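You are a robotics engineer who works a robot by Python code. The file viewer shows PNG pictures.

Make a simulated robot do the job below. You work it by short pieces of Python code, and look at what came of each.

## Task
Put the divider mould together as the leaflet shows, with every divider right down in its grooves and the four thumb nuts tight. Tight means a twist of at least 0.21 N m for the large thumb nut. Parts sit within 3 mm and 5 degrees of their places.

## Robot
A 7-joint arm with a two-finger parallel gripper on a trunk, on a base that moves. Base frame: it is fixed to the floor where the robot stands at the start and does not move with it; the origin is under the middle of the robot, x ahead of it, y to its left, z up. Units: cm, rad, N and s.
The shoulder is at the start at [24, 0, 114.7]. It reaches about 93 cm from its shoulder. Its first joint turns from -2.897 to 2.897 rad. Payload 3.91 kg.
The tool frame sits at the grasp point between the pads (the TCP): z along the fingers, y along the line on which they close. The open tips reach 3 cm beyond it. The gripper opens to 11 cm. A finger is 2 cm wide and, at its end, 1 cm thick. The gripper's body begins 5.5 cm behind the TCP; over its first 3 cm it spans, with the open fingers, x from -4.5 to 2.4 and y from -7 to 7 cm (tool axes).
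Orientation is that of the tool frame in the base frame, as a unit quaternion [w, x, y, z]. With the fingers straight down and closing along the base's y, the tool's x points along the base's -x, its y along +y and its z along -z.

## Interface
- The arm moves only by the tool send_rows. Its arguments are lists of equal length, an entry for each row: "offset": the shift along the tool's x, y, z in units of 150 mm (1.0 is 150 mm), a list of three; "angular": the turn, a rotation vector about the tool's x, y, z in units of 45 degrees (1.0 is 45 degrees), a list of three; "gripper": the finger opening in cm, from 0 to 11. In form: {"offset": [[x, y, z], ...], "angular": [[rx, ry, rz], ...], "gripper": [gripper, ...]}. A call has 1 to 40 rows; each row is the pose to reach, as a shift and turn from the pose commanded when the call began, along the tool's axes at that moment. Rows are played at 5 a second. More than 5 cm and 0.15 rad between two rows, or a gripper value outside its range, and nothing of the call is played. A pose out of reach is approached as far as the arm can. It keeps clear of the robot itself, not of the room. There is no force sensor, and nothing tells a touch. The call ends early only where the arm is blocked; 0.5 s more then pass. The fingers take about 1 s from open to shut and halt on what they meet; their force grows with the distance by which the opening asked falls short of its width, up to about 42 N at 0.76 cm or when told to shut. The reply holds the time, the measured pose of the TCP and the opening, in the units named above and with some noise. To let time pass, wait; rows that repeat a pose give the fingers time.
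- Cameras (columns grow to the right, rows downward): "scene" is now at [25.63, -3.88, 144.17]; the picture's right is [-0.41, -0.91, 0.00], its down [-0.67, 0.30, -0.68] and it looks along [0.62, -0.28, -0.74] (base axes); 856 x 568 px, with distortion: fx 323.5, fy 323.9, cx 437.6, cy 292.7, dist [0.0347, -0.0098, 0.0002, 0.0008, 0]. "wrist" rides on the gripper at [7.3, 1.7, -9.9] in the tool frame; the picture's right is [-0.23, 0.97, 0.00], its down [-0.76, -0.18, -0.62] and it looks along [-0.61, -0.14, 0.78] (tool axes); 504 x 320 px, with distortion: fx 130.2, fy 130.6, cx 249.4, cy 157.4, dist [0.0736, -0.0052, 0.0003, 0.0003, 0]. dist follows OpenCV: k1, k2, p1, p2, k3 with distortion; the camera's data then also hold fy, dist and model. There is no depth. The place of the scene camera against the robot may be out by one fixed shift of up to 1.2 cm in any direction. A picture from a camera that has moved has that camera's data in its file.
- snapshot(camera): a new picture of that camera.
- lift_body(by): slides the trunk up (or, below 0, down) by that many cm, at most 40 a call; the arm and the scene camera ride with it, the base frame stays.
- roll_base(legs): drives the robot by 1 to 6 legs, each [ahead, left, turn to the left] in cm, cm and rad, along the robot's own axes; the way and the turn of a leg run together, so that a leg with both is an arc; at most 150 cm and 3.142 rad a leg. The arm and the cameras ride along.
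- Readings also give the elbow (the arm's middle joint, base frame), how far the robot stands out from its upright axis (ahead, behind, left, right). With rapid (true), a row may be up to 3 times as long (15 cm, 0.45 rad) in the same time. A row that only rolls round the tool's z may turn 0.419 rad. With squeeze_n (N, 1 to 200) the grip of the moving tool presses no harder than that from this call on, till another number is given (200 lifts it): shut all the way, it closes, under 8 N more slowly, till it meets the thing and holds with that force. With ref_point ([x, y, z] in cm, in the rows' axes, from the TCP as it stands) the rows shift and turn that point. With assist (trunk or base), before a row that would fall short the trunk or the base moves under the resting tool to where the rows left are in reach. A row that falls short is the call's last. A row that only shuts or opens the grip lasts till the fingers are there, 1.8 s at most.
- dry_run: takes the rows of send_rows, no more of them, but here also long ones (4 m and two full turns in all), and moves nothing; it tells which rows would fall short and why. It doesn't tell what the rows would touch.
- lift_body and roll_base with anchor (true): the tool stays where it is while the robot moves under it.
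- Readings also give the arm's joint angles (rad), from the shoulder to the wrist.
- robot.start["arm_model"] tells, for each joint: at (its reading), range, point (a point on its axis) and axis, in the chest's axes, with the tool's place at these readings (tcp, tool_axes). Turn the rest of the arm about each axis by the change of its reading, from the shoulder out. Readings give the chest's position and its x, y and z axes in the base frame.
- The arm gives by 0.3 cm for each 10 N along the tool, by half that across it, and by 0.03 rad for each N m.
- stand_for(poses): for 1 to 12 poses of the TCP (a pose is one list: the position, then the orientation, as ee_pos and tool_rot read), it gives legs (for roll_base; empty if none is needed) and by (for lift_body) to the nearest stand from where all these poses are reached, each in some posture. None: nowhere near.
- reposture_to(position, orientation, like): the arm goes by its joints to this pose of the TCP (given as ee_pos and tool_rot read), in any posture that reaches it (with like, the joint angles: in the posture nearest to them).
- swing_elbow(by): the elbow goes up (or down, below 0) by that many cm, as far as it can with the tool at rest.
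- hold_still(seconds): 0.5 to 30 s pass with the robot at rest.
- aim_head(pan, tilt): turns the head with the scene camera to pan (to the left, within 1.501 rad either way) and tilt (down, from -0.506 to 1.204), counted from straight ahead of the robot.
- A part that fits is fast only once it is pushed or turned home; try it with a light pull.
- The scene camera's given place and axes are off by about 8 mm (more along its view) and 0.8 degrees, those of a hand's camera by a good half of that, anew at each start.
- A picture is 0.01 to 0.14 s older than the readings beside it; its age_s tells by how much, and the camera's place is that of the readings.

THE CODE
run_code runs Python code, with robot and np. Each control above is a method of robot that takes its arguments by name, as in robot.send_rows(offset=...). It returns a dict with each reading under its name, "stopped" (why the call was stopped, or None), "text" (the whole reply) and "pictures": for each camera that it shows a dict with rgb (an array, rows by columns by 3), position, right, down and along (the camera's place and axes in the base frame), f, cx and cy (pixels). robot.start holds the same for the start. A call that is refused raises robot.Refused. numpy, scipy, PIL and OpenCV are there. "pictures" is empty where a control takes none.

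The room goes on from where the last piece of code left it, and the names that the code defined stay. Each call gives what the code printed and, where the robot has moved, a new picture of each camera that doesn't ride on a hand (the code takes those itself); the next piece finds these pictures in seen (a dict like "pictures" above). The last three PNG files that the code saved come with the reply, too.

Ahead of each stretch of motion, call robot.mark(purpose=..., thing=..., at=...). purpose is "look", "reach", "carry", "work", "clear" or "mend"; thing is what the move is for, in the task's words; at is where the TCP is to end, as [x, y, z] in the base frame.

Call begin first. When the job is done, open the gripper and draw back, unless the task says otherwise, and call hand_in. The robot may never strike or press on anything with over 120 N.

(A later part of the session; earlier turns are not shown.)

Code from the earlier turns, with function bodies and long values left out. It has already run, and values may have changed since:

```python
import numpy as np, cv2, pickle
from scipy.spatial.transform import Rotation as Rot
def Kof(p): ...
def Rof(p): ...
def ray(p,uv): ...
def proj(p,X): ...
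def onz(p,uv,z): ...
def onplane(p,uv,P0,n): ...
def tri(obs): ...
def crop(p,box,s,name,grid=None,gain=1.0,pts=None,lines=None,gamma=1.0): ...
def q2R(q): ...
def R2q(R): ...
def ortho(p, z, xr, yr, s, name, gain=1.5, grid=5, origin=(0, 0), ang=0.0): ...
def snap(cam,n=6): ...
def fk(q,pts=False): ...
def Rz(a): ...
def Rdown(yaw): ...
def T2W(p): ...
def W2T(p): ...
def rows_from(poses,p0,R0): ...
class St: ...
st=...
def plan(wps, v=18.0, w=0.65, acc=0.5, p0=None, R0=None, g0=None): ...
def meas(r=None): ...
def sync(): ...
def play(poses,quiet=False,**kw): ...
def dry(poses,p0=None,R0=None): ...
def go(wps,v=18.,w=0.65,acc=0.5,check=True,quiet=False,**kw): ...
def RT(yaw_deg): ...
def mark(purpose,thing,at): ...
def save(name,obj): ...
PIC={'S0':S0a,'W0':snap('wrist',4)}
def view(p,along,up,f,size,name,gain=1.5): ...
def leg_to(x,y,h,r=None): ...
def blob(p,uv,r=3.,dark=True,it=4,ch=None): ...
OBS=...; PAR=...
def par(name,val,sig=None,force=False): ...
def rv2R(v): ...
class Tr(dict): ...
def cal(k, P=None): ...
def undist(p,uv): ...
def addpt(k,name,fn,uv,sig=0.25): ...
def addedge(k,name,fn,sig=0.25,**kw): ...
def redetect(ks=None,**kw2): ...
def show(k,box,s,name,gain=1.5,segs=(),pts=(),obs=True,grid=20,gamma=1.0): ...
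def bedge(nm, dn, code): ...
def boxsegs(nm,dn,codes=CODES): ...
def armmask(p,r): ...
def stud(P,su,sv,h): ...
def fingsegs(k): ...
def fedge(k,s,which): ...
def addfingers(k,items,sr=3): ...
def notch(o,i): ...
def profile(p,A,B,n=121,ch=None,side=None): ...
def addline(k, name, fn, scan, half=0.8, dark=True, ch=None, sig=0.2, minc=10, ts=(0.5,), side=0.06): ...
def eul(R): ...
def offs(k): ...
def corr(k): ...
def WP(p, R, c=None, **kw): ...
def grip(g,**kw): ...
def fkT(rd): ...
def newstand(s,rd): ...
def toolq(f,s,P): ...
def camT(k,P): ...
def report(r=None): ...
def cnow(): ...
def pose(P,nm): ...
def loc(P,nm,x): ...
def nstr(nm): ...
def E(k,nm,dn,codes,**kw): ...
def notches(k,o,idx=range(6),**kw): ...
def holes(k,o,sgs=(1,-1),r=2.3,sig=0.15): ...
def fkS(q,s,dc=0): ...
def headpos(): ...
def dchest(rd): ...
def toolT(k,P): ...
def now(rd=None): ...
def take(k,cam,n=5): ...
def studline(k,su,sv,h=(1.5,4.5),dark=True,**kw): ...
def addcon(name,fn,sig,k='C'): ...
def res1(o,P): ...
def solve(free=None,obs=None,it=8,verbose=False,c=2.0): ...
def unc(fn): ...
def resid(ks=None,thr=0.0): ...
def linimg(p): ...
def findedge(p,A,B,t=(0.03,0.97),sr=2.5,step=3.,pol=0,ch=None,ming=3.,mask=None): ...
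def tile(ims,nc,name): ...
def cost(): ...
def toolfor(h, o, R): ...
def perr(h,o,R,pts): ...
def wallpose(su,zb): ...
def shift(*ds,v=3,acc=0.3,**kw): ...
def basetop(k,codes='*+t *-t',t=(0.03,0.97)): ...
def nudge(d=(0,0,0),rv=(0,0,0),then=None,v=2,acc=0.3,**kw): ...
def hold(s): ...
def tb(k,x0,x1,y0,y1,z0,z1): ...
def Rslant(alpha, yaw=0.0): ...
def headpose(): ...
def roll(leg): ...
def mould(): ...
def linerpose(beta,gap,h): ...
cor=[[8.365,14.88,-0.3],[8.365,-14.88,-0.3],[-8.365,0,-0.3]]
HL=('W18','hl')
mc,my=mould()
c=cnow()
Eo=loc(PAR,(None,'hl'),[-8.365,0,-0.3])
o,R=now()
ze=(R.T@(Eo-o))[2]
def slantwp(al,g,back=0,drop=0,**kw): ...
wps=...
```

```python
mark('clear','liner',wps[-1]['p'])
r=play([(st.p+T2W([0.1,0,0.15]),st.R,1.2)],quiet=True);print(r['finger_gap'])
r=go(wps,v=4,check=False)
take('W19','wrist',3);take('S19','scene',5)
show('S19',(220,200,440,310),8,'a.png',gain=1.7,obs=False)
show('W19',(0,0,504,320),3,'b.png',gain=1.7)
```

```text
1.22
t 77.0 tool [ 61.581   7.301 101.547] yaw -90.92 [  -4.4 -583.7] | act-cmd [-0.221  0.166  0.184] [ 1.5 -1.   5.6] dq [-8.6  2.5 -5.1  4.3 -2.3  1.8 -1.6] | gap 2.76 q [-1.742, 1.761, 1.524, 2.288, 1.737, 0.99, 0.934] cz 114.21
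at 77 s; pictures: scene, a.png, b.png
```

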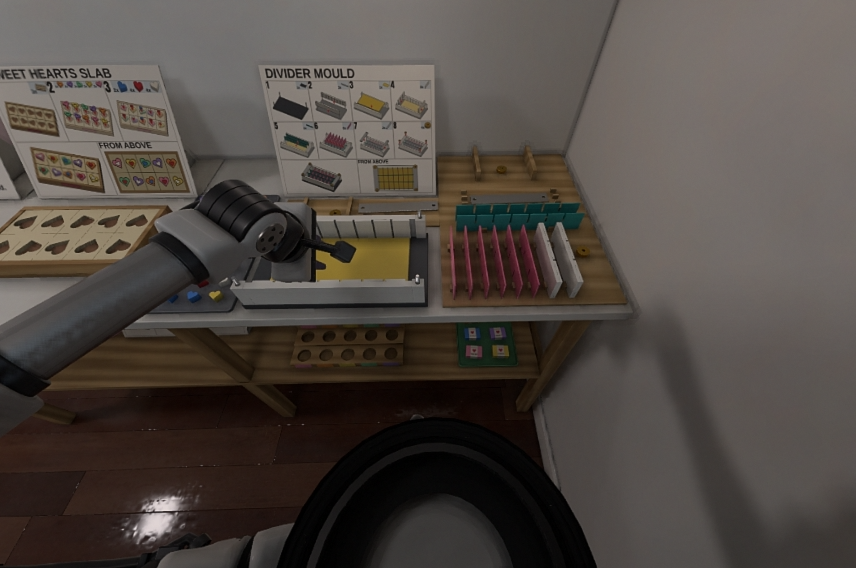

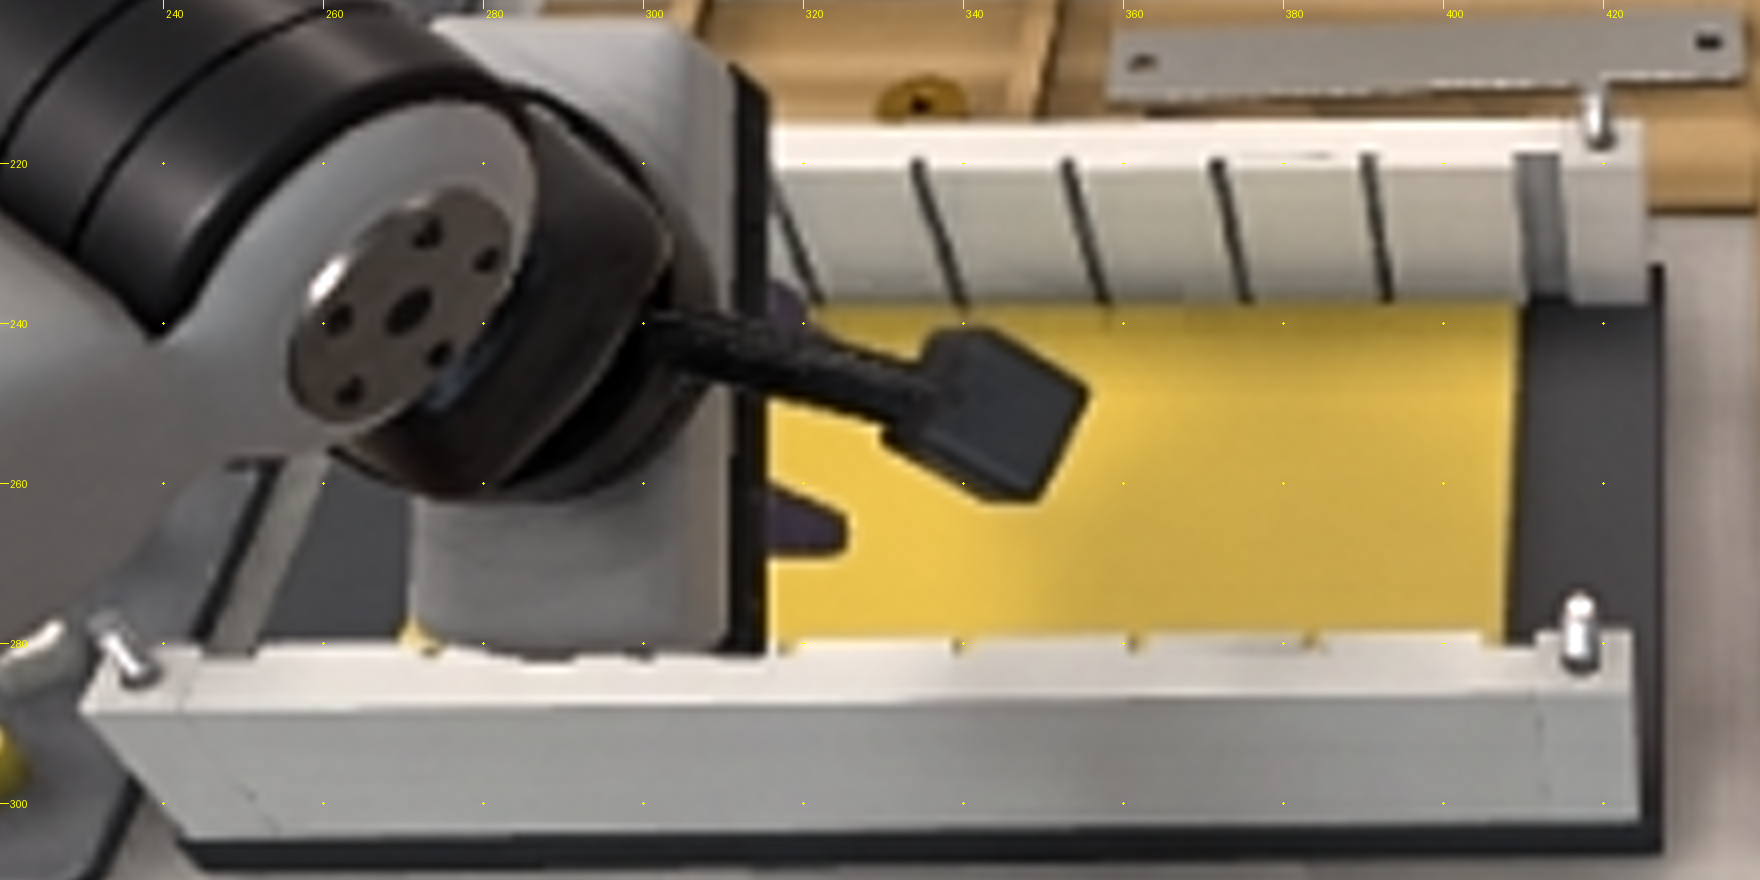

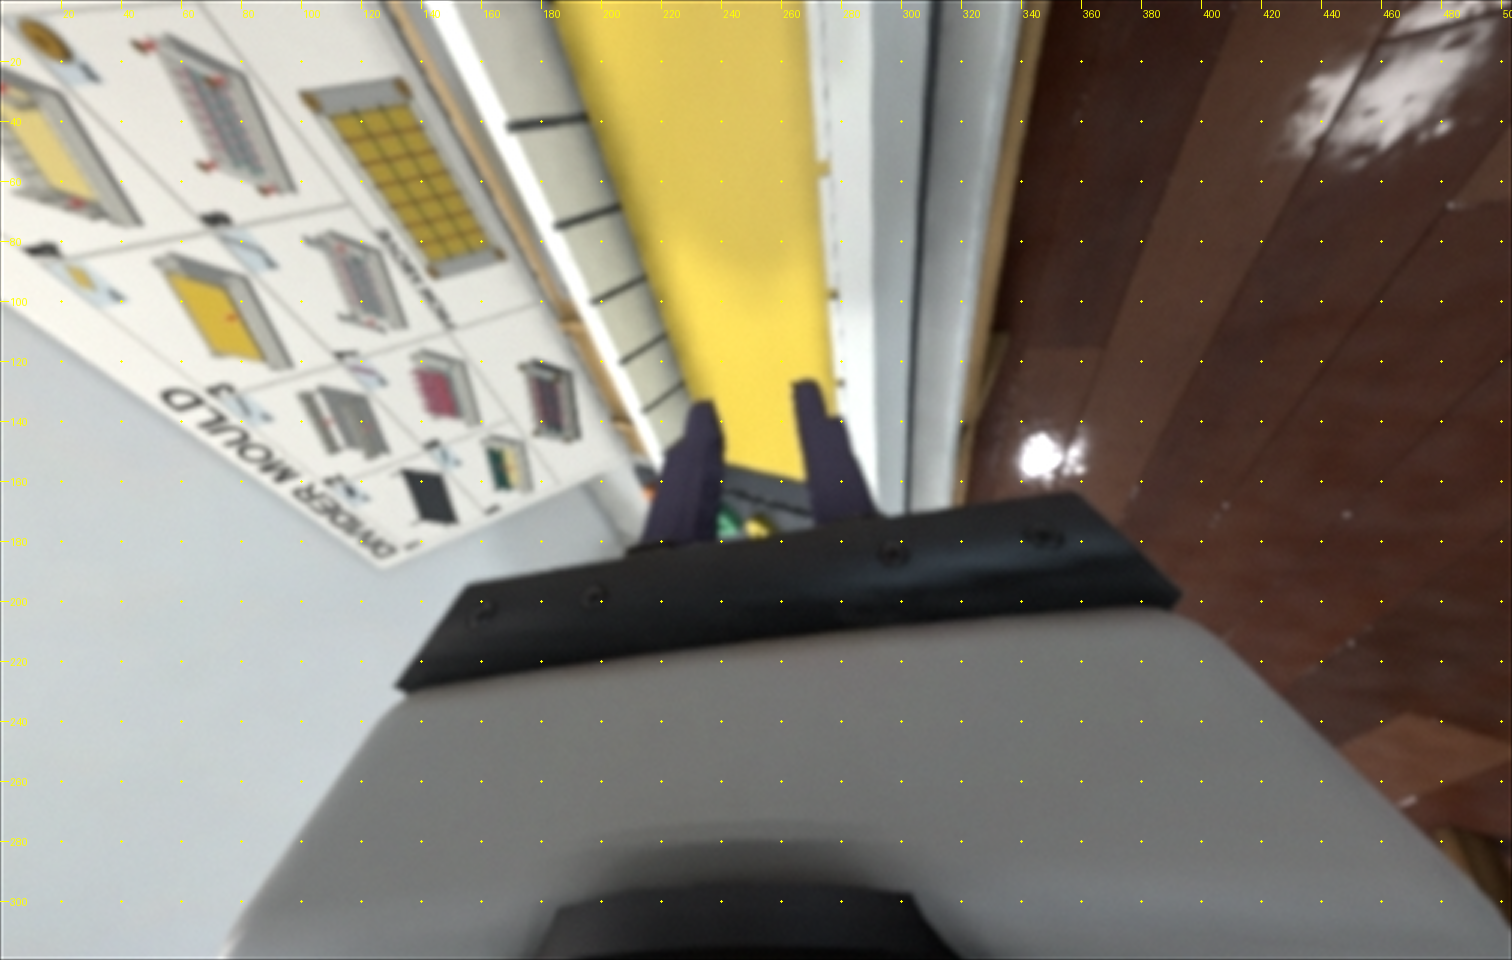

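```python
par('lin',[mc[0],mc[1],mc[2]+0.3,my],[0.3,0.5,1,0.01],force=True);addcon('linz',lambda P:P['lin'][2]-P['base'][2]-0.3,0.01)
YC=[0.5,0.5,-1]
for it in range(2):
    E('S19','lin','LD','*-t +*t',sr=2,ming=5,ch=YC,t=(0.3,0.97) );E('S19','lin','LD','+*t',sr=2,ming=5,ch=YC,t=(0.03,0.6));E('W19','lin','LD','*+t',sr=2.5,ming=5,ch=YC,t=(0.35,0.97));E('W19','lin','LD','+*t',sr=2.5,ming=5,ch=YC)
    E('W19','wf','LW','-*t +*t',sr=2,ming=4);notches('W19','wf');E('W19','wn','LW','-*t',sr=2.5,ming=3,ch=YC);notches('W19','wn',ch=[0,0,1])
    E('S19','wn','LW','+*t +*b',sr=2,ming=4);E('S19','wf','LW','+*t -*t',sr=2,ming=4);notches('S19','wf');E('S19','base','BD','-*b',sr=2,ming=6);E('S19','base','BD','*-t',sr=2,ming=6)
    solve()
solve(verbose=['lin','wf','wn']);resid(['W19','S19']);mc,my=mould();print('liner in mould',(PAR['lin'][:3]-mc)@Rz(my),PAR['lin'][3]-my)
p=cal('S10')
print(onz(p,[(569.5,284),(575.3,284),(597.7,366.3),(604.6,366.3),(590.3,283.6),(596.2,283.6),(622.7,366),(629.6,366)],91.1))
print(onz(p,[(467.7,287.3),(475.8,369),(484.5,287),(496.6,369),(501.3,286.5),(516.3,368.6),(518,286.2),(536.5,368.5),(535,286),(556.5,368.3),(551.5,285.7),(576.5,368)],90.8))
show('S10',(450,250,650,395),9,'a.png',gain=1.8,obs=False,grid=10)
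```

```text
lin [71.5729  7.2473 87.242  -0.0166] +- [0.069  0.0622 0.0599 0.005 ]
wf [81.1506  6.8607 92.4298 -0.0212] +- [0.0435 0.0546 0.0589 0.0017]
wn [62.0119  7.3733 92.4292  3.1222] +- [0.0385 0.048  0.0588 0.0015]
S19 lin*-t[-0.] lin+*t[-0.01] wn+*t[0.06] wn+*b[-0.07] wf+*t[0.01] wf-*t[0.05] wfn0[0.05] wfn1[-0.11] wfn2[-0.04] wfn3[0.03] base-*b[-0.03] base*-t[0.05]
W19 lin*+t[-0.] lin+*t[0.03] wf-*t[0.05] wf+*t[0.23] wfn0[-0.18] wfn1[0.02] wfn2[0.09] wfn3[-0.05] wfn4[0.22] wn-*t[0.1] wnn3[0.06] wnn4[-0.08]
liner in mould [-0.011  0.13   0.3  ] 0.0037239490323834543
[[ 79.596 -38.219  91.1  ]
 [ 79.551 -39.376  91.1  ]
 [ 61.934 -37.984  91.1  ]
 [ 61.899 -39.134  91.1  ]
 [ 79.537 -42.39   91.1  ]
 [ 79.491 -43.561  91.1  ]
 [ 61.863 -42.162  91.1  ]
 [ 61.829 -43.306  91.1  ]]
[[ 79.772 -17.671  90.8  ]
 [ 62.246 -17.421  90.8  ]
 [ 79.719 -21.082  90.8  ]
 [ 62.124 -20.955  90.8  ]
 [ 79.716 -24.499  90.8  ]
 [ 62.083 -24.308  90.8  ]
 [ 79.663 -27.886  90.8  ]
 [ 61.989 -27.73   90.8  ]
 [ 79.583 -31.322  90.8  ]
 [ 61.917 -31.112  90.8  ]
 [ 79.531 -34.656  90.8  ]
 [ 61.866 -34.491  90.8  ]]
at 77 s; pictures: a.png
```

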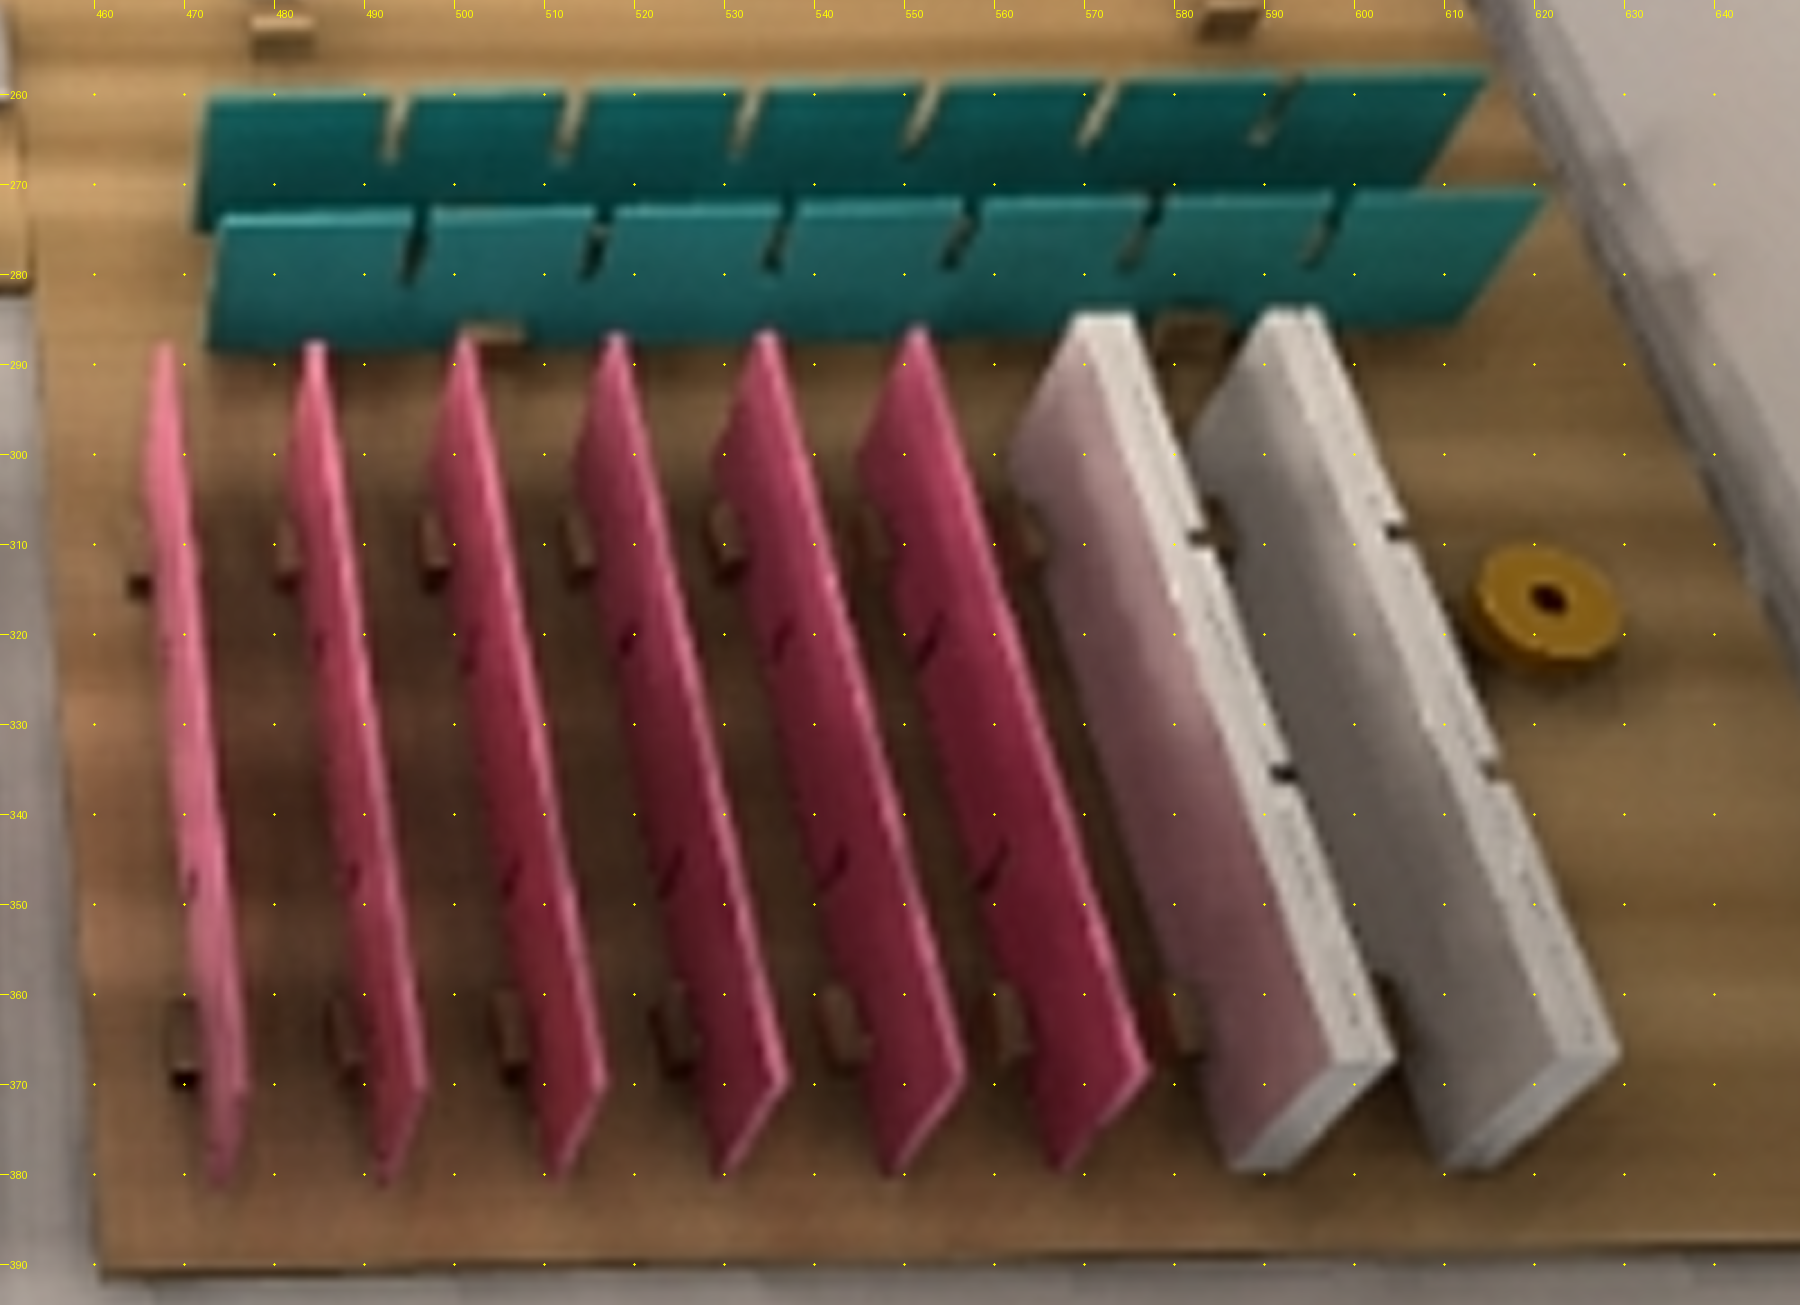

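```python
hp=np.pi/2-0.013
par('ED',[1.2,17.75,5.5],[0.1,1,0.5]);par('e1',[70.75,-38.68,91.1,hp]);par('e2',[70.68,-42.86,91.1,hp]);par('p2',5.67)
addcon('ez',lambda P:np.array([P['e1'][2],P['e2'][2]])-P['ED'][2]-(P['w2'][2]-P['LW'][2]),0.03)
def enotch(k,o,idx=(-1,1),**kw):
    out=[]
    for i in idx:
        fn=lambda P,i=i:loc(P,o,[[-0.6,i*P['p2'][0]/2,0],[-0.18,i*P['p2'][0]/2,0]])
        out.append(addline(k,nstr(o)+'n%d'%i,fn,pose(PAR,o)[1][:,1],**kw))
    return out
for it in range(3):
    for k in('S5','S10','S17','S1'):
        for o in('e1','e2'):
            E(k,o,'ED','-*t +*t',sr=1.5,ming=4);E(k,o,'ED','*+t *-t',sr=2,ming=4,t=(0.3,0.7));E(k,o,'ED','++* -+*',sr=1.5,ming=4,t=(0.2,0.8));enotch(k,o)
    for k in('W2','W3'): E(k,'e1','ED','-*t +*t',sr=3,ming=4);E(k,'e1','ED','*-t',sr=3,ming=4,t=(0.3,0.7));enotch(k,'e1')
    solve()
solve(verbose=['e1','e2','ED','p2']);resid(thr=0.45)
e1=PAR['e1']
mark('reach','end wall',T2W([e1[0],e1[1],90.6]))
r=roll([10.5,-1.0,0])
C0=(np.array([0.0,0.15,0.15]),Rot.from_rotvec([0,0.002,0.004]).as_matrix())
ye=np.degrees(e1[3])-90
wps=[WP([72,-16,103],rv2R([0,-0.2,0])@Rdown(np.radians(-45)),C0,r=10),WP([e1[0],e1[1],101],ye,C0,r=3,g=2.3),WP([e1[0],e1[1],95.2],ye,C0,v=7)]
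r=go(wps,v=20,w=0.7)
take('W20','wrist');take('S20','scene')
show('W20',(0,0,504,320),3,'b.png',segs=boxsegs('e1','ED')+boxsegs('e2','ED'),gain=1.7)
```

```text
ED [ 1.1492 17.7445  5.5014] +- [0.0097 0.0228 0.0394]
e1 [ 70.6303 -38.6009  91.1095   1.5587] +- [0.0441 0.0445 0.0624 0.0018]
e2 [ 70.5725 -42.7971  91.1249   1.5578] +- [0.0517 0.0519 0.0692 0.0022]
p2 [5.6686] +- [0.0217]
W1 tipNR[-0.59  0.47] base+*t[0.5]
W0 f1tip[-0.5]
W16 nutD[ 0.53 -0.69]
S5 e1*+t[-0.8] e2*+t[-0.73]
S10 e1*+t[-0.88] e2*+t[-0.79]
None [3.62, -14.85, -0.209] 78.4
t 78.4 tool [ 71.999   6.055 101.453] yaw -91.15 [  -6.7 -578.2] | act-cmd [-0.188  0.135  0.09 ] [1.6 4.5 5.7] dq [-4.4  3.8 -3.   1.7 -4.9  4.9 -1.8] | gap 2.76 q [-1.738, 1.763, 1.525, 2.285, 1.733, 0.993, 0.934] cz 114.11 
shoulder [ 30.67  -13.582 114.27 ]
t 82.5 tool [ 70.42  -38.627  95.026] yaw -0.64 [4.  2.1] | act-cmd [-0.211  0.123 -0.024] [4.  4.1 4.9] dq [-1.5  0.9  0.5  4.7 -3.7  2.7 -7.2] | gap 2.36 q [-0.387, 1.787, 1.693, 1.918, 1.405, 1.388, -1.491] cz 114.26
at 83 s; pictures: scene, b.png
```

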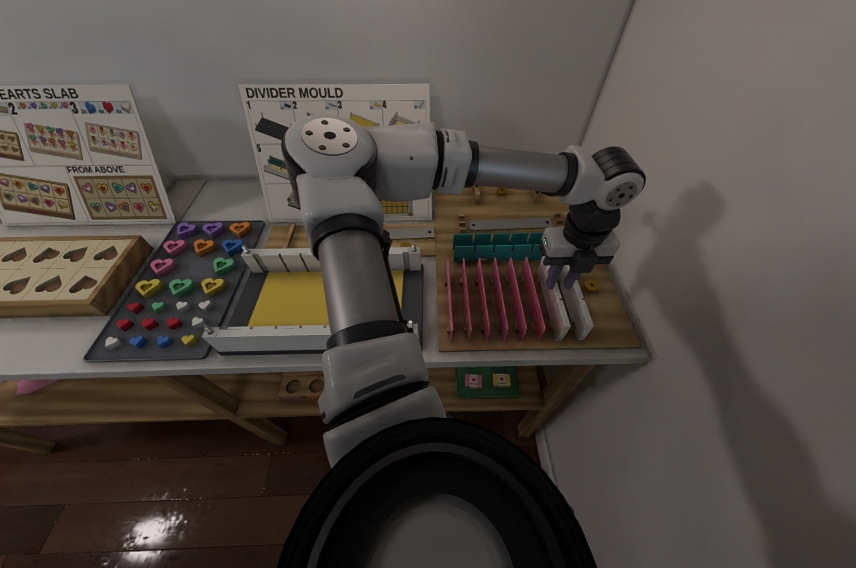

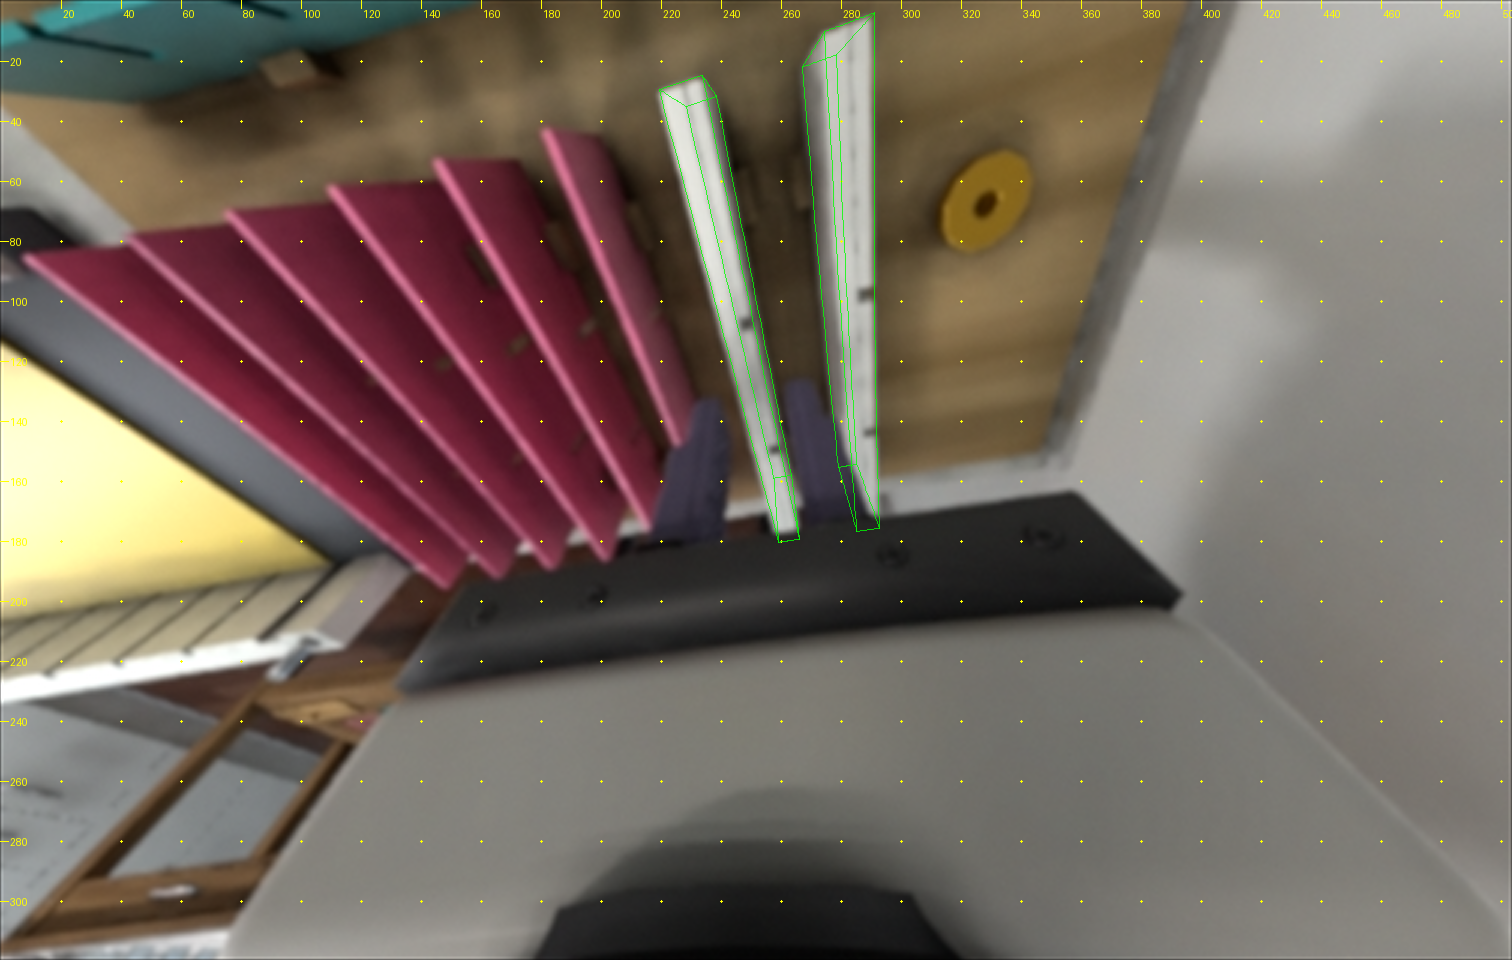

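```python
OBS[:]=[o for o in OBS if not(o['k'][0]=='S' and o['name'] in('e1*+t','e2*+t'))]
par('CD',[0.3,17.75,5.2],[0.02,1,0.5])
for i,v in enumerate([-17.5,-20.95,-24.35,-27.75,-31.15,-34.55]): par('c%d'%(i+1),[70.85-0.045*i,v,90.8,hp,0,0],[1,1,1,0.02,1e-6,1e-6])
addcon('cz',lambda P:np.array([P['c%d'%i][2] for i in range(1,7)])-P['CD'][2]-(P['w2'][2]-P['LW'][2]),0.03)
def topline(k,o,dn,t=(0.02,0.98),n=24,half=0.55,ch=None,minc=8,**kw):
    fn=lambda P:loc(P,o,[[0,-P[dn][1]/2,0],[0,P[dn][1]/2,0]])
    return addline(k,nstr(o)+'top',fn,pose(PAR,o)[1][:,0],half=half,dark=False,ch=ch,ts=np.linspace(t[0],t[1],n),minc=minc,**kw)
def topend(k,o,dn,sg,ch=None,sr=2.5,ming=4):
    # the end of a thin plate's top face, found along its centre line
    fn=lambda P:loc(P,o,[[-0.06,sg*P[dn][1]/2,0],[0.06,sg*P[dn][1]/2,0]])
    return addedge(k,nstr(o)+'end%d'%sg,fn,sr=sr,ch=ch,ming=ming,sig=0.3)
addpt('W20','nutC',lambda P:P['nutC'],blob(PIC['W20'],proj(cal('W20'),PAR['nutC']),5.5),0.4)
for it in range(3):
    for o in('e1','e2'): E('W20',o,'ED','-*t +*t',sr=2,ming=4);E('W20',o,'ED','*-t',sr=3,ming=4,t=(0.2,0.8));enotch('W20',o)
    print([topline('W20','c%d'%i,'CD',ch=[0,1,0]) for i in range(1,7)])
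    for i in range(1,7):
        topend('W20','c%d'%i,'CD',-1,ch=[1,0,0])
        for k in('W2','W3'): topline(k,'c%d'%i,'CD',ch=[0,1,0]) if i>2 else None
        if i<5: topend('W20','c%d'%i,'CD',1,ch=[1,0,0])
    E('W20','wn','LW','-*t +*t',sr=2.5,ming=4,t=(0.6,0.95));E('W20','lin','LD','*-t',sr=2.5,ming=5,ch=YC)
    E('S20','wn','LW','+*t +*b -*t',sr=2,ming=4);E('S20','wf','LW','+*t -*t',sr=2,ming=4);notches('S20','wf');E('S20','base','BD','-*b',sr=2,ming=6);E('S20','lin','LD','*+t',sr=2,ming=5,ch=YC,t=(0.25,0.95))
    addpt('S20','nutC',lambda P:P['nutC'],blob(PIC['S20'],proj(cal('S20'),PAR['nutC']),2),0.25)
    solve()
solve(verbose=['e1','e2','ED','CD','c1','c6','dW20','ch3','wcam','lin']);resid(['W20','S20']);mc,my=mould();print('liner in mould',(PAR['lin'][:3]-mc)@Rz(my),PAR['lin'][3]-my)
show('W20',(0,0,320,240),5.5,'b.png',gain=1.7)
```

```text
[None, 0.38, 0.4, 0.42, 0.42, 0.36]
[0.48, 0.49, 0.48, 0.46, 0.43, 0.37]
[0.49, 0.5, 0.48, 0.46, 0.43, 0.37]
CD [ 0.3   17.833  5.024] +- [0.02   0.668  0.0853]
ED [ 1.1547 17.7304  5.4884] +- [0.0082 0.0221 0.0361]
c1 [ 70.9008 -17.7085  90.641    1.558    0.       0.    ] +- [0.3342 0.1332 0.1009 0.0051 0.     0.    ]
c6 [ 70.6507 -34.6178  90.6438   1.5602   0.       0.    ] +- [0.3343 0.0536 0.0998 0.0028 0.     0.    ]
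ch3 [-0.0055 -0.0144  0.0258 -0.0004 -0.0002 -0.0003] +- [0.0446 0.0475 0.0457 0.0007 0.0006 0.0008]
dW20 [ 0.0055 -0.0045  0.0263 -0.0007 -0.0004 -0.0002] +- [0.0415 0.043  0.0421 0.0009 0.0009 0.0009]
e1 [ 70.645  -38.5982  91.099    1.5587] +- [0.0422 0.0432 0.0597 0.0016]
e2 [ 70.5955 -42.7943  91.1121   1.559 ] +- [0.0461 0.0451 0.0611 0.0019]
lin [71.5942  7.2749 87.2706 -0.019 ] +- [0.0648 0.0562 0.0577 0.0041]
wcam [-0.3193  0.2019 -0.5572  0.0027  0.0039 -0.0042  0.0005] +- [0.0141 0.0335 0.0434 0.0009 0.0009 0.0009 0.0013]
W20 nutC[0.06 0.13] e1-*t[-0.01] e1+*t[0.05] e1*-t[-0.01] e1n-1[0.02] e2-*t[-0.08] e2+*t[0.12] e2*-t[-0.02] e2n-1[0.04] e2n1[0.06] c1top[-0.02] c2top[0.] c3top[-0.02] c4top[-0.02] c5top[-0.01] c6top[0.01] c1end-1[0.] c3end-1[0.] c4end-1[0.] c5end-1[0.] c6end-1[0.] wn-*t[-0.06] wn+*t[0.15] lin*-t[-0.04]
S20 wn+*t[-0.03] wn+*b[-0.05] wn-*t[0.03] wf+*t[-0.15] wf-*t[0.23] wfn5[0.02] base-*b[0.03] lin*+t[-0.05] nutC[ 0.   -0.05]
liner in mould [-0.005  0.154  0.301] 0.0019335352072827432
at 83 s; pictures: b.png
```

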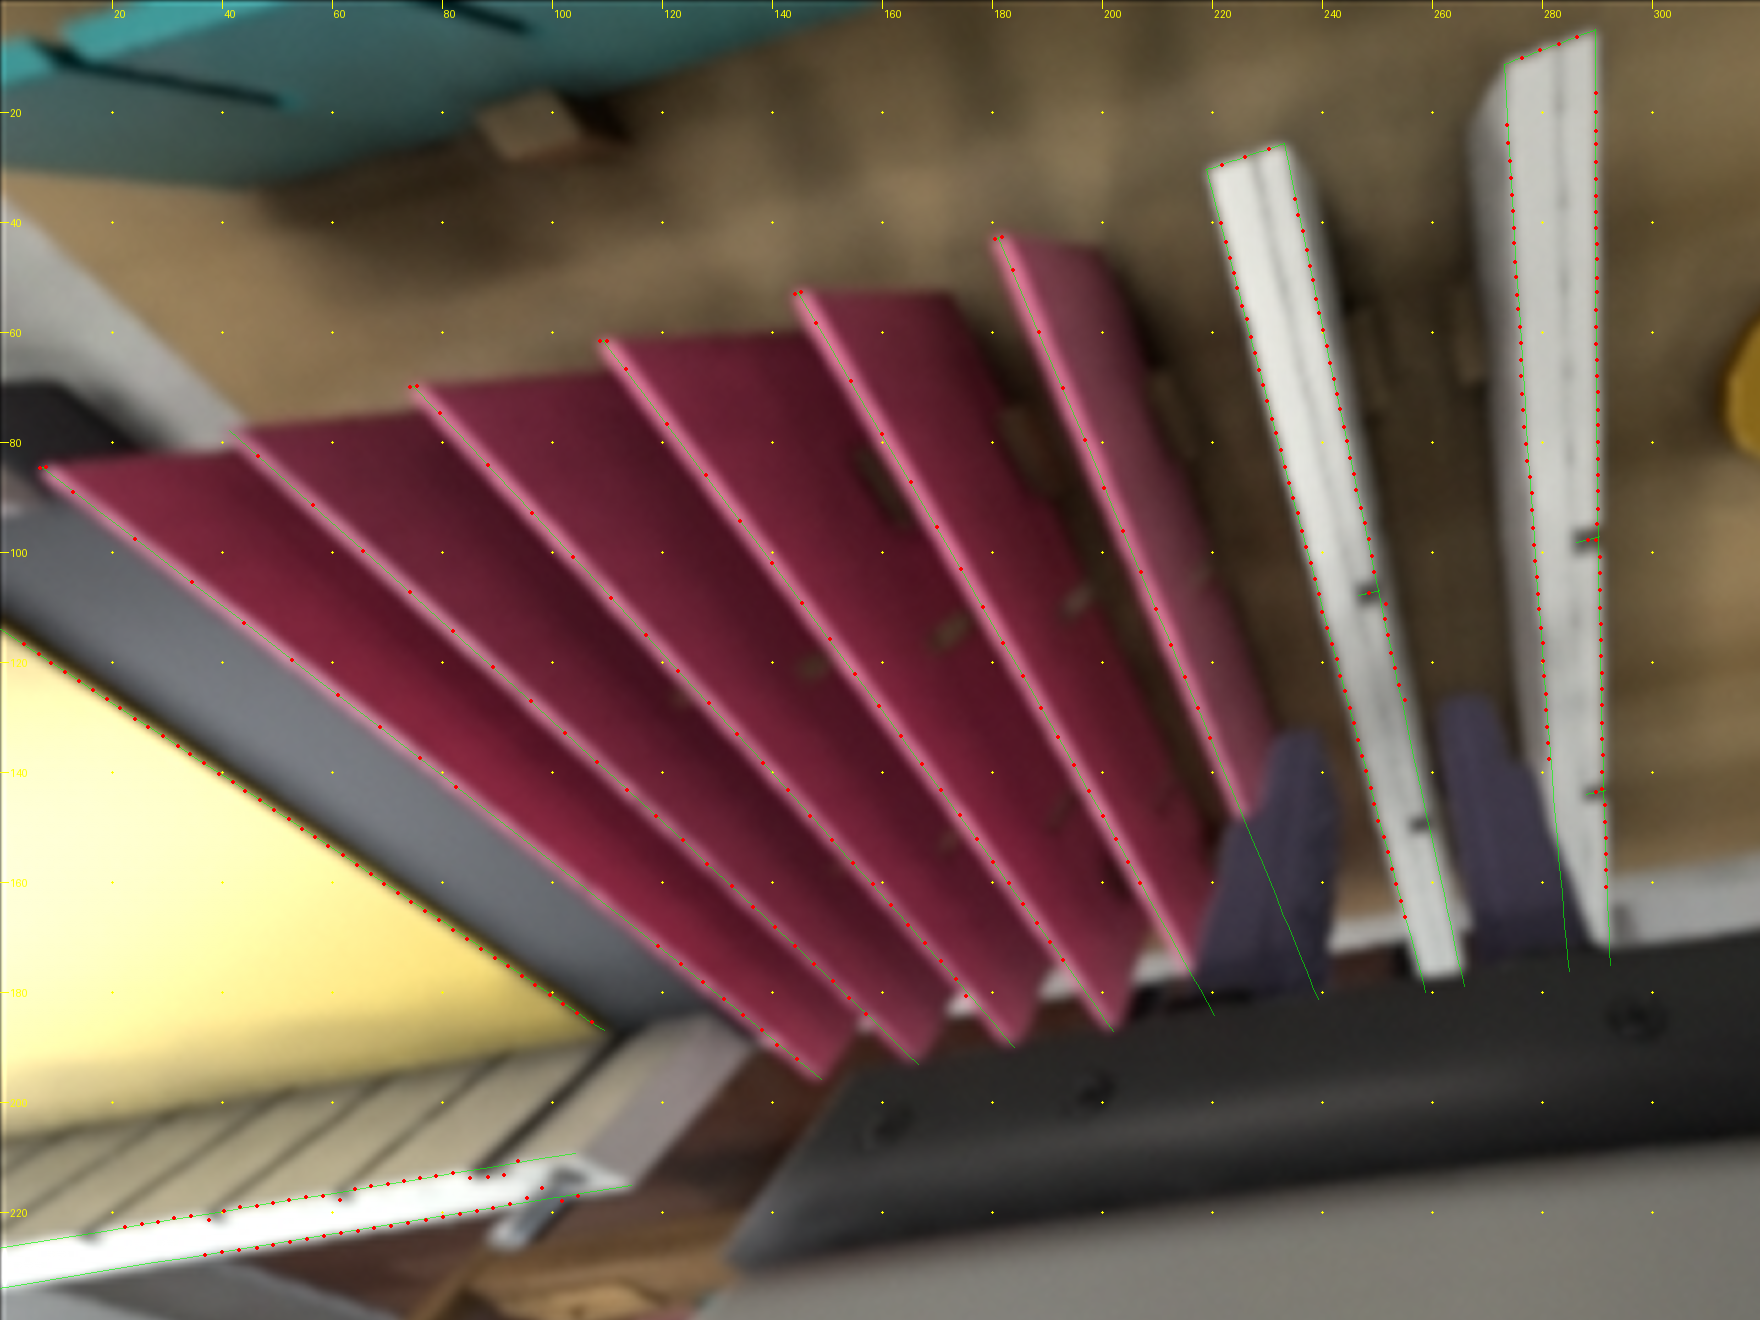

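```python
par('eg',[14.95,16.25,0.45])
def endgroove(k,o,sg,which='iod',sr=2,ming=4,t=(0.2,0.8)):
    out=[]
    F={'i':lambda P:loc(P,o,[[-1,sg*P['eg'][0],0],[-1+P['eg'][2],sg*P['eg'][0],0]]),'o':lambda P:loc(P,o,[[-1,sg*P['eg'][1],0],[-1+P['eg'][2],sg*P['eg'][1],0]]),
       'd':lambda P:loc(P,o,[[-1+P['eg'][2],sg*P['eg'][0],0],[-1+P['eg'][2],sg*P['eg'][1],0]]),
       'I':lambda P:loc(P,o,[[-1,sg*P['eg'][0],0],[-1,sg*P['eg'][0],-4.5]]),'O':lambda P:loc(P,o,[[-1,sg*P['eg'][1],0],[-1,sg*P['eg'][1],-4.5]])}
    for w in which: out.append(addedge(k,nstr(o)+'g%d%s'%(sg,w),F[w],sr=sr,ming=ming,t=t,step=2))
    return out
for it in range(2):
    print(endgroove('W1','w1',1,'odO',sr=3),endgroove('W1','w2',1,'odO',sr=3),endgroove('S5',('W5','h1'),-1,'IO'),endgroove('S5',('W5','h1'),1,'IO'),endgroove('S10','wf',-1,'IO'),endgroove('S10',('W10','h2'),1,'iod'),endgroove('S10',('W10','h2'),-1,'iod'),endgroove('S11',('W11','h2'),1,'iod'),endgroove('S11',('W11','h2'),-1,'iod'))
    solve()
solve(verbose=['eg','pitch','hs','LW','LD']);print([(o['k'],o['name'],np.round(np.median(res1(o,PAR)),2)) for o in OBS if 'eg' in o['dep']])
for w in('wf','wn'): print(w,(PAR[w][:3]-mc)@Rz(my))
print(unc(lambda P:np.array([(loc(P,'lin',[0,P['LD'][1]/2,0])-loc(P,'wf',[0,P['eg'][0],0]))@Rz(my)[:,1],(loc(P,'lin',[0,P['LD'][1]/2,0])-loc(P,'wn',[0,-P['eg'][0],0]))@Rz(my)[:,1]])))
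tile([show('W1',(110,0,200,50),12,None,gain=1.5),show('S20',(200,235,290,345),8,None,gain=1.7)],2,'a.png')
```

```text
[2, 6, 4] [2, 6, 7] [6, 6] [7, 7] [4, 4] [2, 2, 3] [0, 0, 0] [2, 2, 3] [0, 0, 0]
[2, 6, 4] [2, 6, 7] [6, 6] [7, 7] [4, 4] [2, 2, 3] [0, 0, 0] [2, 2, 3] [0, 0, 0]
LD [16.7236 29.7578  0.2952] +- [0.0503 0.0349 0.0239]
LW [ 1.9945 37.2195  5.4855] +- [0.006  0.0363 0.0165]
eg [14.9345 16.2626  0.5196] +- [0.0192 0.0176 0.0133]
hs [34.7887] +- [0.0311]
pitch [4.2871] +- [0.0054]
[('W1', 'w1g1o', np.float64(0.09)), ('W1', 'w1g1d', np.float64(-0.09)), ('W1', 'w1g1O', np.float64(0.03)), ('W1', 'w2g1o', np.float64(0.07)), ('W1', 'w2g1d', np.float64(-0.06)), ('W1', 'w2g1O', np.float64(-0.1)), ('S5', 'h1g-1I', np.float64(0.12)), ('S5', 'h1g-1O', np.float64(-0.04)), ('S5', 'h1g1I', np.float64(-0.09)), ('S5', 'h1g1O', np.float64(0.05)), ('S10', 'wfg-1I', np.float64(-0.08)), ('S10', 'wfg-1O', np.float64(0.16)), ('S10', 'h2g1i', np.float64(-0.15)), ('S10', 'h2g1o', np.float64(-0.04)), ('S10', 'h2g1d', np.float64(0.03)), ('S11', 'h2g1i', np.float64(-0.02)), ('S11', 'h2g1o', np.float64(-0.31)), ('S11', 'h2g1d', np.float64(0.13))]
wf [ 9.576 -0.057  5.489]
wn [-9.576  0.062  5.49 ]
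(array([0.158, 0.039]), array([0.038, 0.041]))
at 83 s; pictures: none, as the robot has not moved
```

```python
e1=PAR['e1'];o,R=now()
r=shift([(e1[0]-o[0])*0.6,e1[1]-o[1],-1.5],[0,0,90.6-o[2]+1.5],v=6,acc=0.4)
r=grip(0,squeeze_n=40)
take('W21','wrist',4)
par('he1',[0,0,0.5,0,0,0],[0.1,0.3,0.3,0.01,0.02,0.02],force=True);H=('W21','he1')
def heldfit_end(k,hn,first=False,rest=None):
    H=(k,hn);sg=1 if abs(PAR[hn][3])<1 else -1
    E(k,H,'ED','-*t +*t',sr=2.5,ming=4);enotch(k,H)
    if first:
        addcon(hn+'rest',lambda P:loc(P,H,[[0,8,0],[0,-8,0]])[:,2]-P[rest][2],0.05)
        addcon(hn+'v',lambda P:loc(P,H,[0,0,0])[0]-P[rest][0],0.04)
        addcon(hn+'mid',lambda P:P[hn][0]-P[hn][5]*1.8,0.02)
for it in range(2):
    heldfit_end('W21','he1',True,'e1')
    E('W21','e2','ED','-*t +*t',sr=2,ming=4);enotch('W21','e2')
    for i in(4,5,6): topline('W21','c%d'%i,'CD',ch=[0,1,0])
    addpt('W21','nutC',lambda P:P['nutC'],blob(PIC['W21'],proj(cal('W21'),PAR['nutC']),7),0.5)
    solve()
solve(verbose=['he1','dW21','ED']);resid(['W21'])
show('W21',(100,0,400,200),5,'b.png',gain=1.7)
```

```text
t 84.0 tool [ 70.812 -38.528  90.643] yaw -0.69 [ 2.3 -1.2] | act-cmd [0.058 0.147 0.104] [2.3 0.8 4. ] dq [-2.7  2.1 -1.2 -0.1 -3.1  2.8 -0.7] | gap 2.36 q [-0.374, 1.731, 1.772, 1.908, 1.484, 1.332, -1.496] cz 114.26 
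t 85.0 tool [ 70.787 -38.493  90.64 ] yaw -0.69 [ 2.4 -0.9] | act-cmd [0.032 0.182 0.1  ] [2.4 1.1 4.1] dq [-3.7  2.2 -1.2  1.1 -3.1  2.7 -0.9] | gap 1.13 q [-0.375, 1.731, 1.772, 1.909, 1.484, 1.332, -1.496] cz 114.26 
ED [ 1.1528 17.7303  5.4902] +- [0.0066 0.0218 0.0358]
dW21 [-0.0099  0.0027 -0.043  -0.      0.0001 -0.0001] +- [0.0346 0.0334 0.0344 0.0009 0.001  0.0009]
he1 [0.006  0.1203 0.5269 0.0002 0.0014 0.0035] +- [0.0227 0.0499 0.0605 0.0036 0.0044 0.0136]
W21 he1-*t[0.09] he1+*t[-0.11] e2-*t[-0.05] e2+*t[0.01] e2n-1[-0.01] c4top[0.03] c5top[-0.02] c6top[0.06] nutC[0.02 0.14]
at 85 s; pictures: scene, b.png
```

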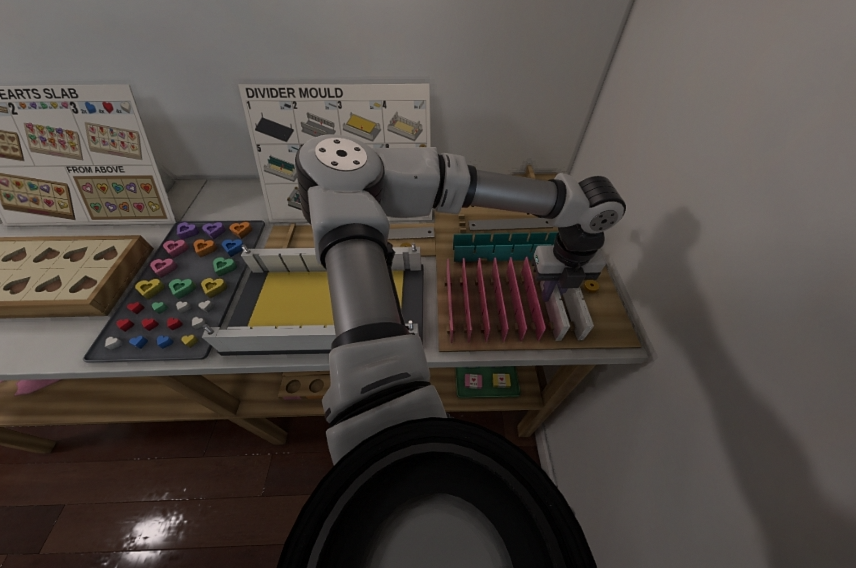

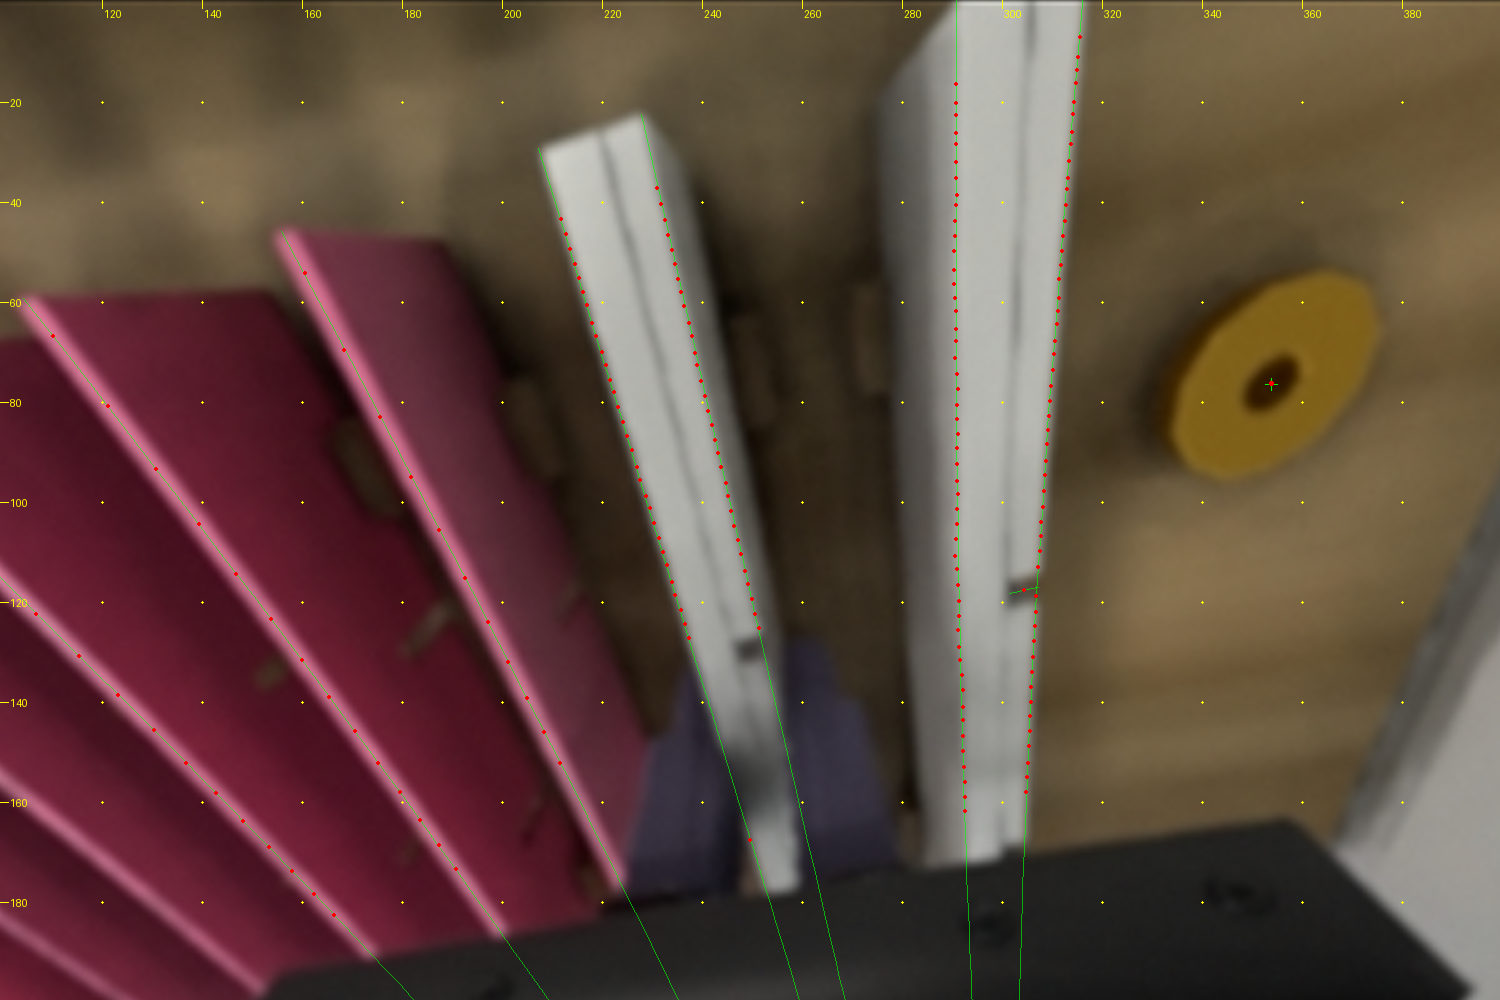

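```python
E('W21',('W21','he1'),'ED','*-t',sr=3,ming=4,t=(0.2,0.8));E('W21',('W21','he1'),'ED','-*b',sr=2,ming=3,t=(0.08,0.45));solve(verbose=['he1'])
def endpose(side,h,P=None):
    P=P or PAR;g=(P['eg'][0]+P['eg'][1])/2
    A=loc(P,'wf',[-0.75,side*g,0]);B=loc(P,'wn',[-0.75,-side*g,0]);d=A-B;yaw=np.arctan2(d[1],d[0])+side*np.pi/2
    c=(A+B)/2;c[2]=P['base'][2]+P['ED'][2]+h
    return c,Rz(yaw)
eends=[[0,8.87,-5.49],[0,-8.87,-5.49]]
o,R=now();T,RT_=toolfor('he1',*endpose(-1,5.49+0.7));print(T,eul(RT_))
mark('carry','end wall',T2W(T-[0,0,6.2]))
C0=(np.array([-0.05,0.15,0.1]),Rot.from_rotvec([0,0.002,0.004]).as_matrix())
wps=[WP([o[0],o[1],98.5],-0.7,C0,v=10,r=3),WP([72,-25,102.5],-80,C0,r=6),WP(T+[0,0,3.5],RT_,C0,r=1.5),WP(T,RT_,C0,v=4)]
r=go(wps,v=18,w=0.7)
print(perr('he1',*endpose(-1,5.49),eends))
take('W22','wrist');take('S22','scene')
H=('W22','he1')
show('W22',(60,0,420,220),4.5,'b.png',segs=boxsegs('wn','LW',['-*t','+*t'])+boxsegs('wf','LW',['-*t','+*t'])+boxsegs(H,'ED',['-*t','+*t','-*b','+*b','*-t']),gain=1.5)
show('S22',(330,190,480,370),8,'a.png',gain=1.7,segs=boxsegs(H,'ED'))
```

```text
he1 [ 0.0039  0.1283  0.5273  0.0004  0.0015 -0.0004] +- [0.0169 0.0232 0.0601 0.0029 0.0044 0.0034]
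[71.141 -8.465 98.122] (np.float64(178.389), array([0.5, 1.5]))
t 92.1 tool [71.    -8.49  98.188] yaw 178.53 [ 3.2 -0. ] | act-cmd [-0.191  0.125  0.165] [2.8 0.5 6.5] dq [-5.   3.1 -3.3  5.1 -3.6  3.3 -7. ] | gap 1.12 q [-1.192, 1.587, 1.463, 2.135, 1.501, 1.656, 2.22] cz 114.38 
[[-0.133  0.011  0.778]
 [-0.135 -0.033  0.753]]
at 92 s; pictures: scene, b.png, a.png
```

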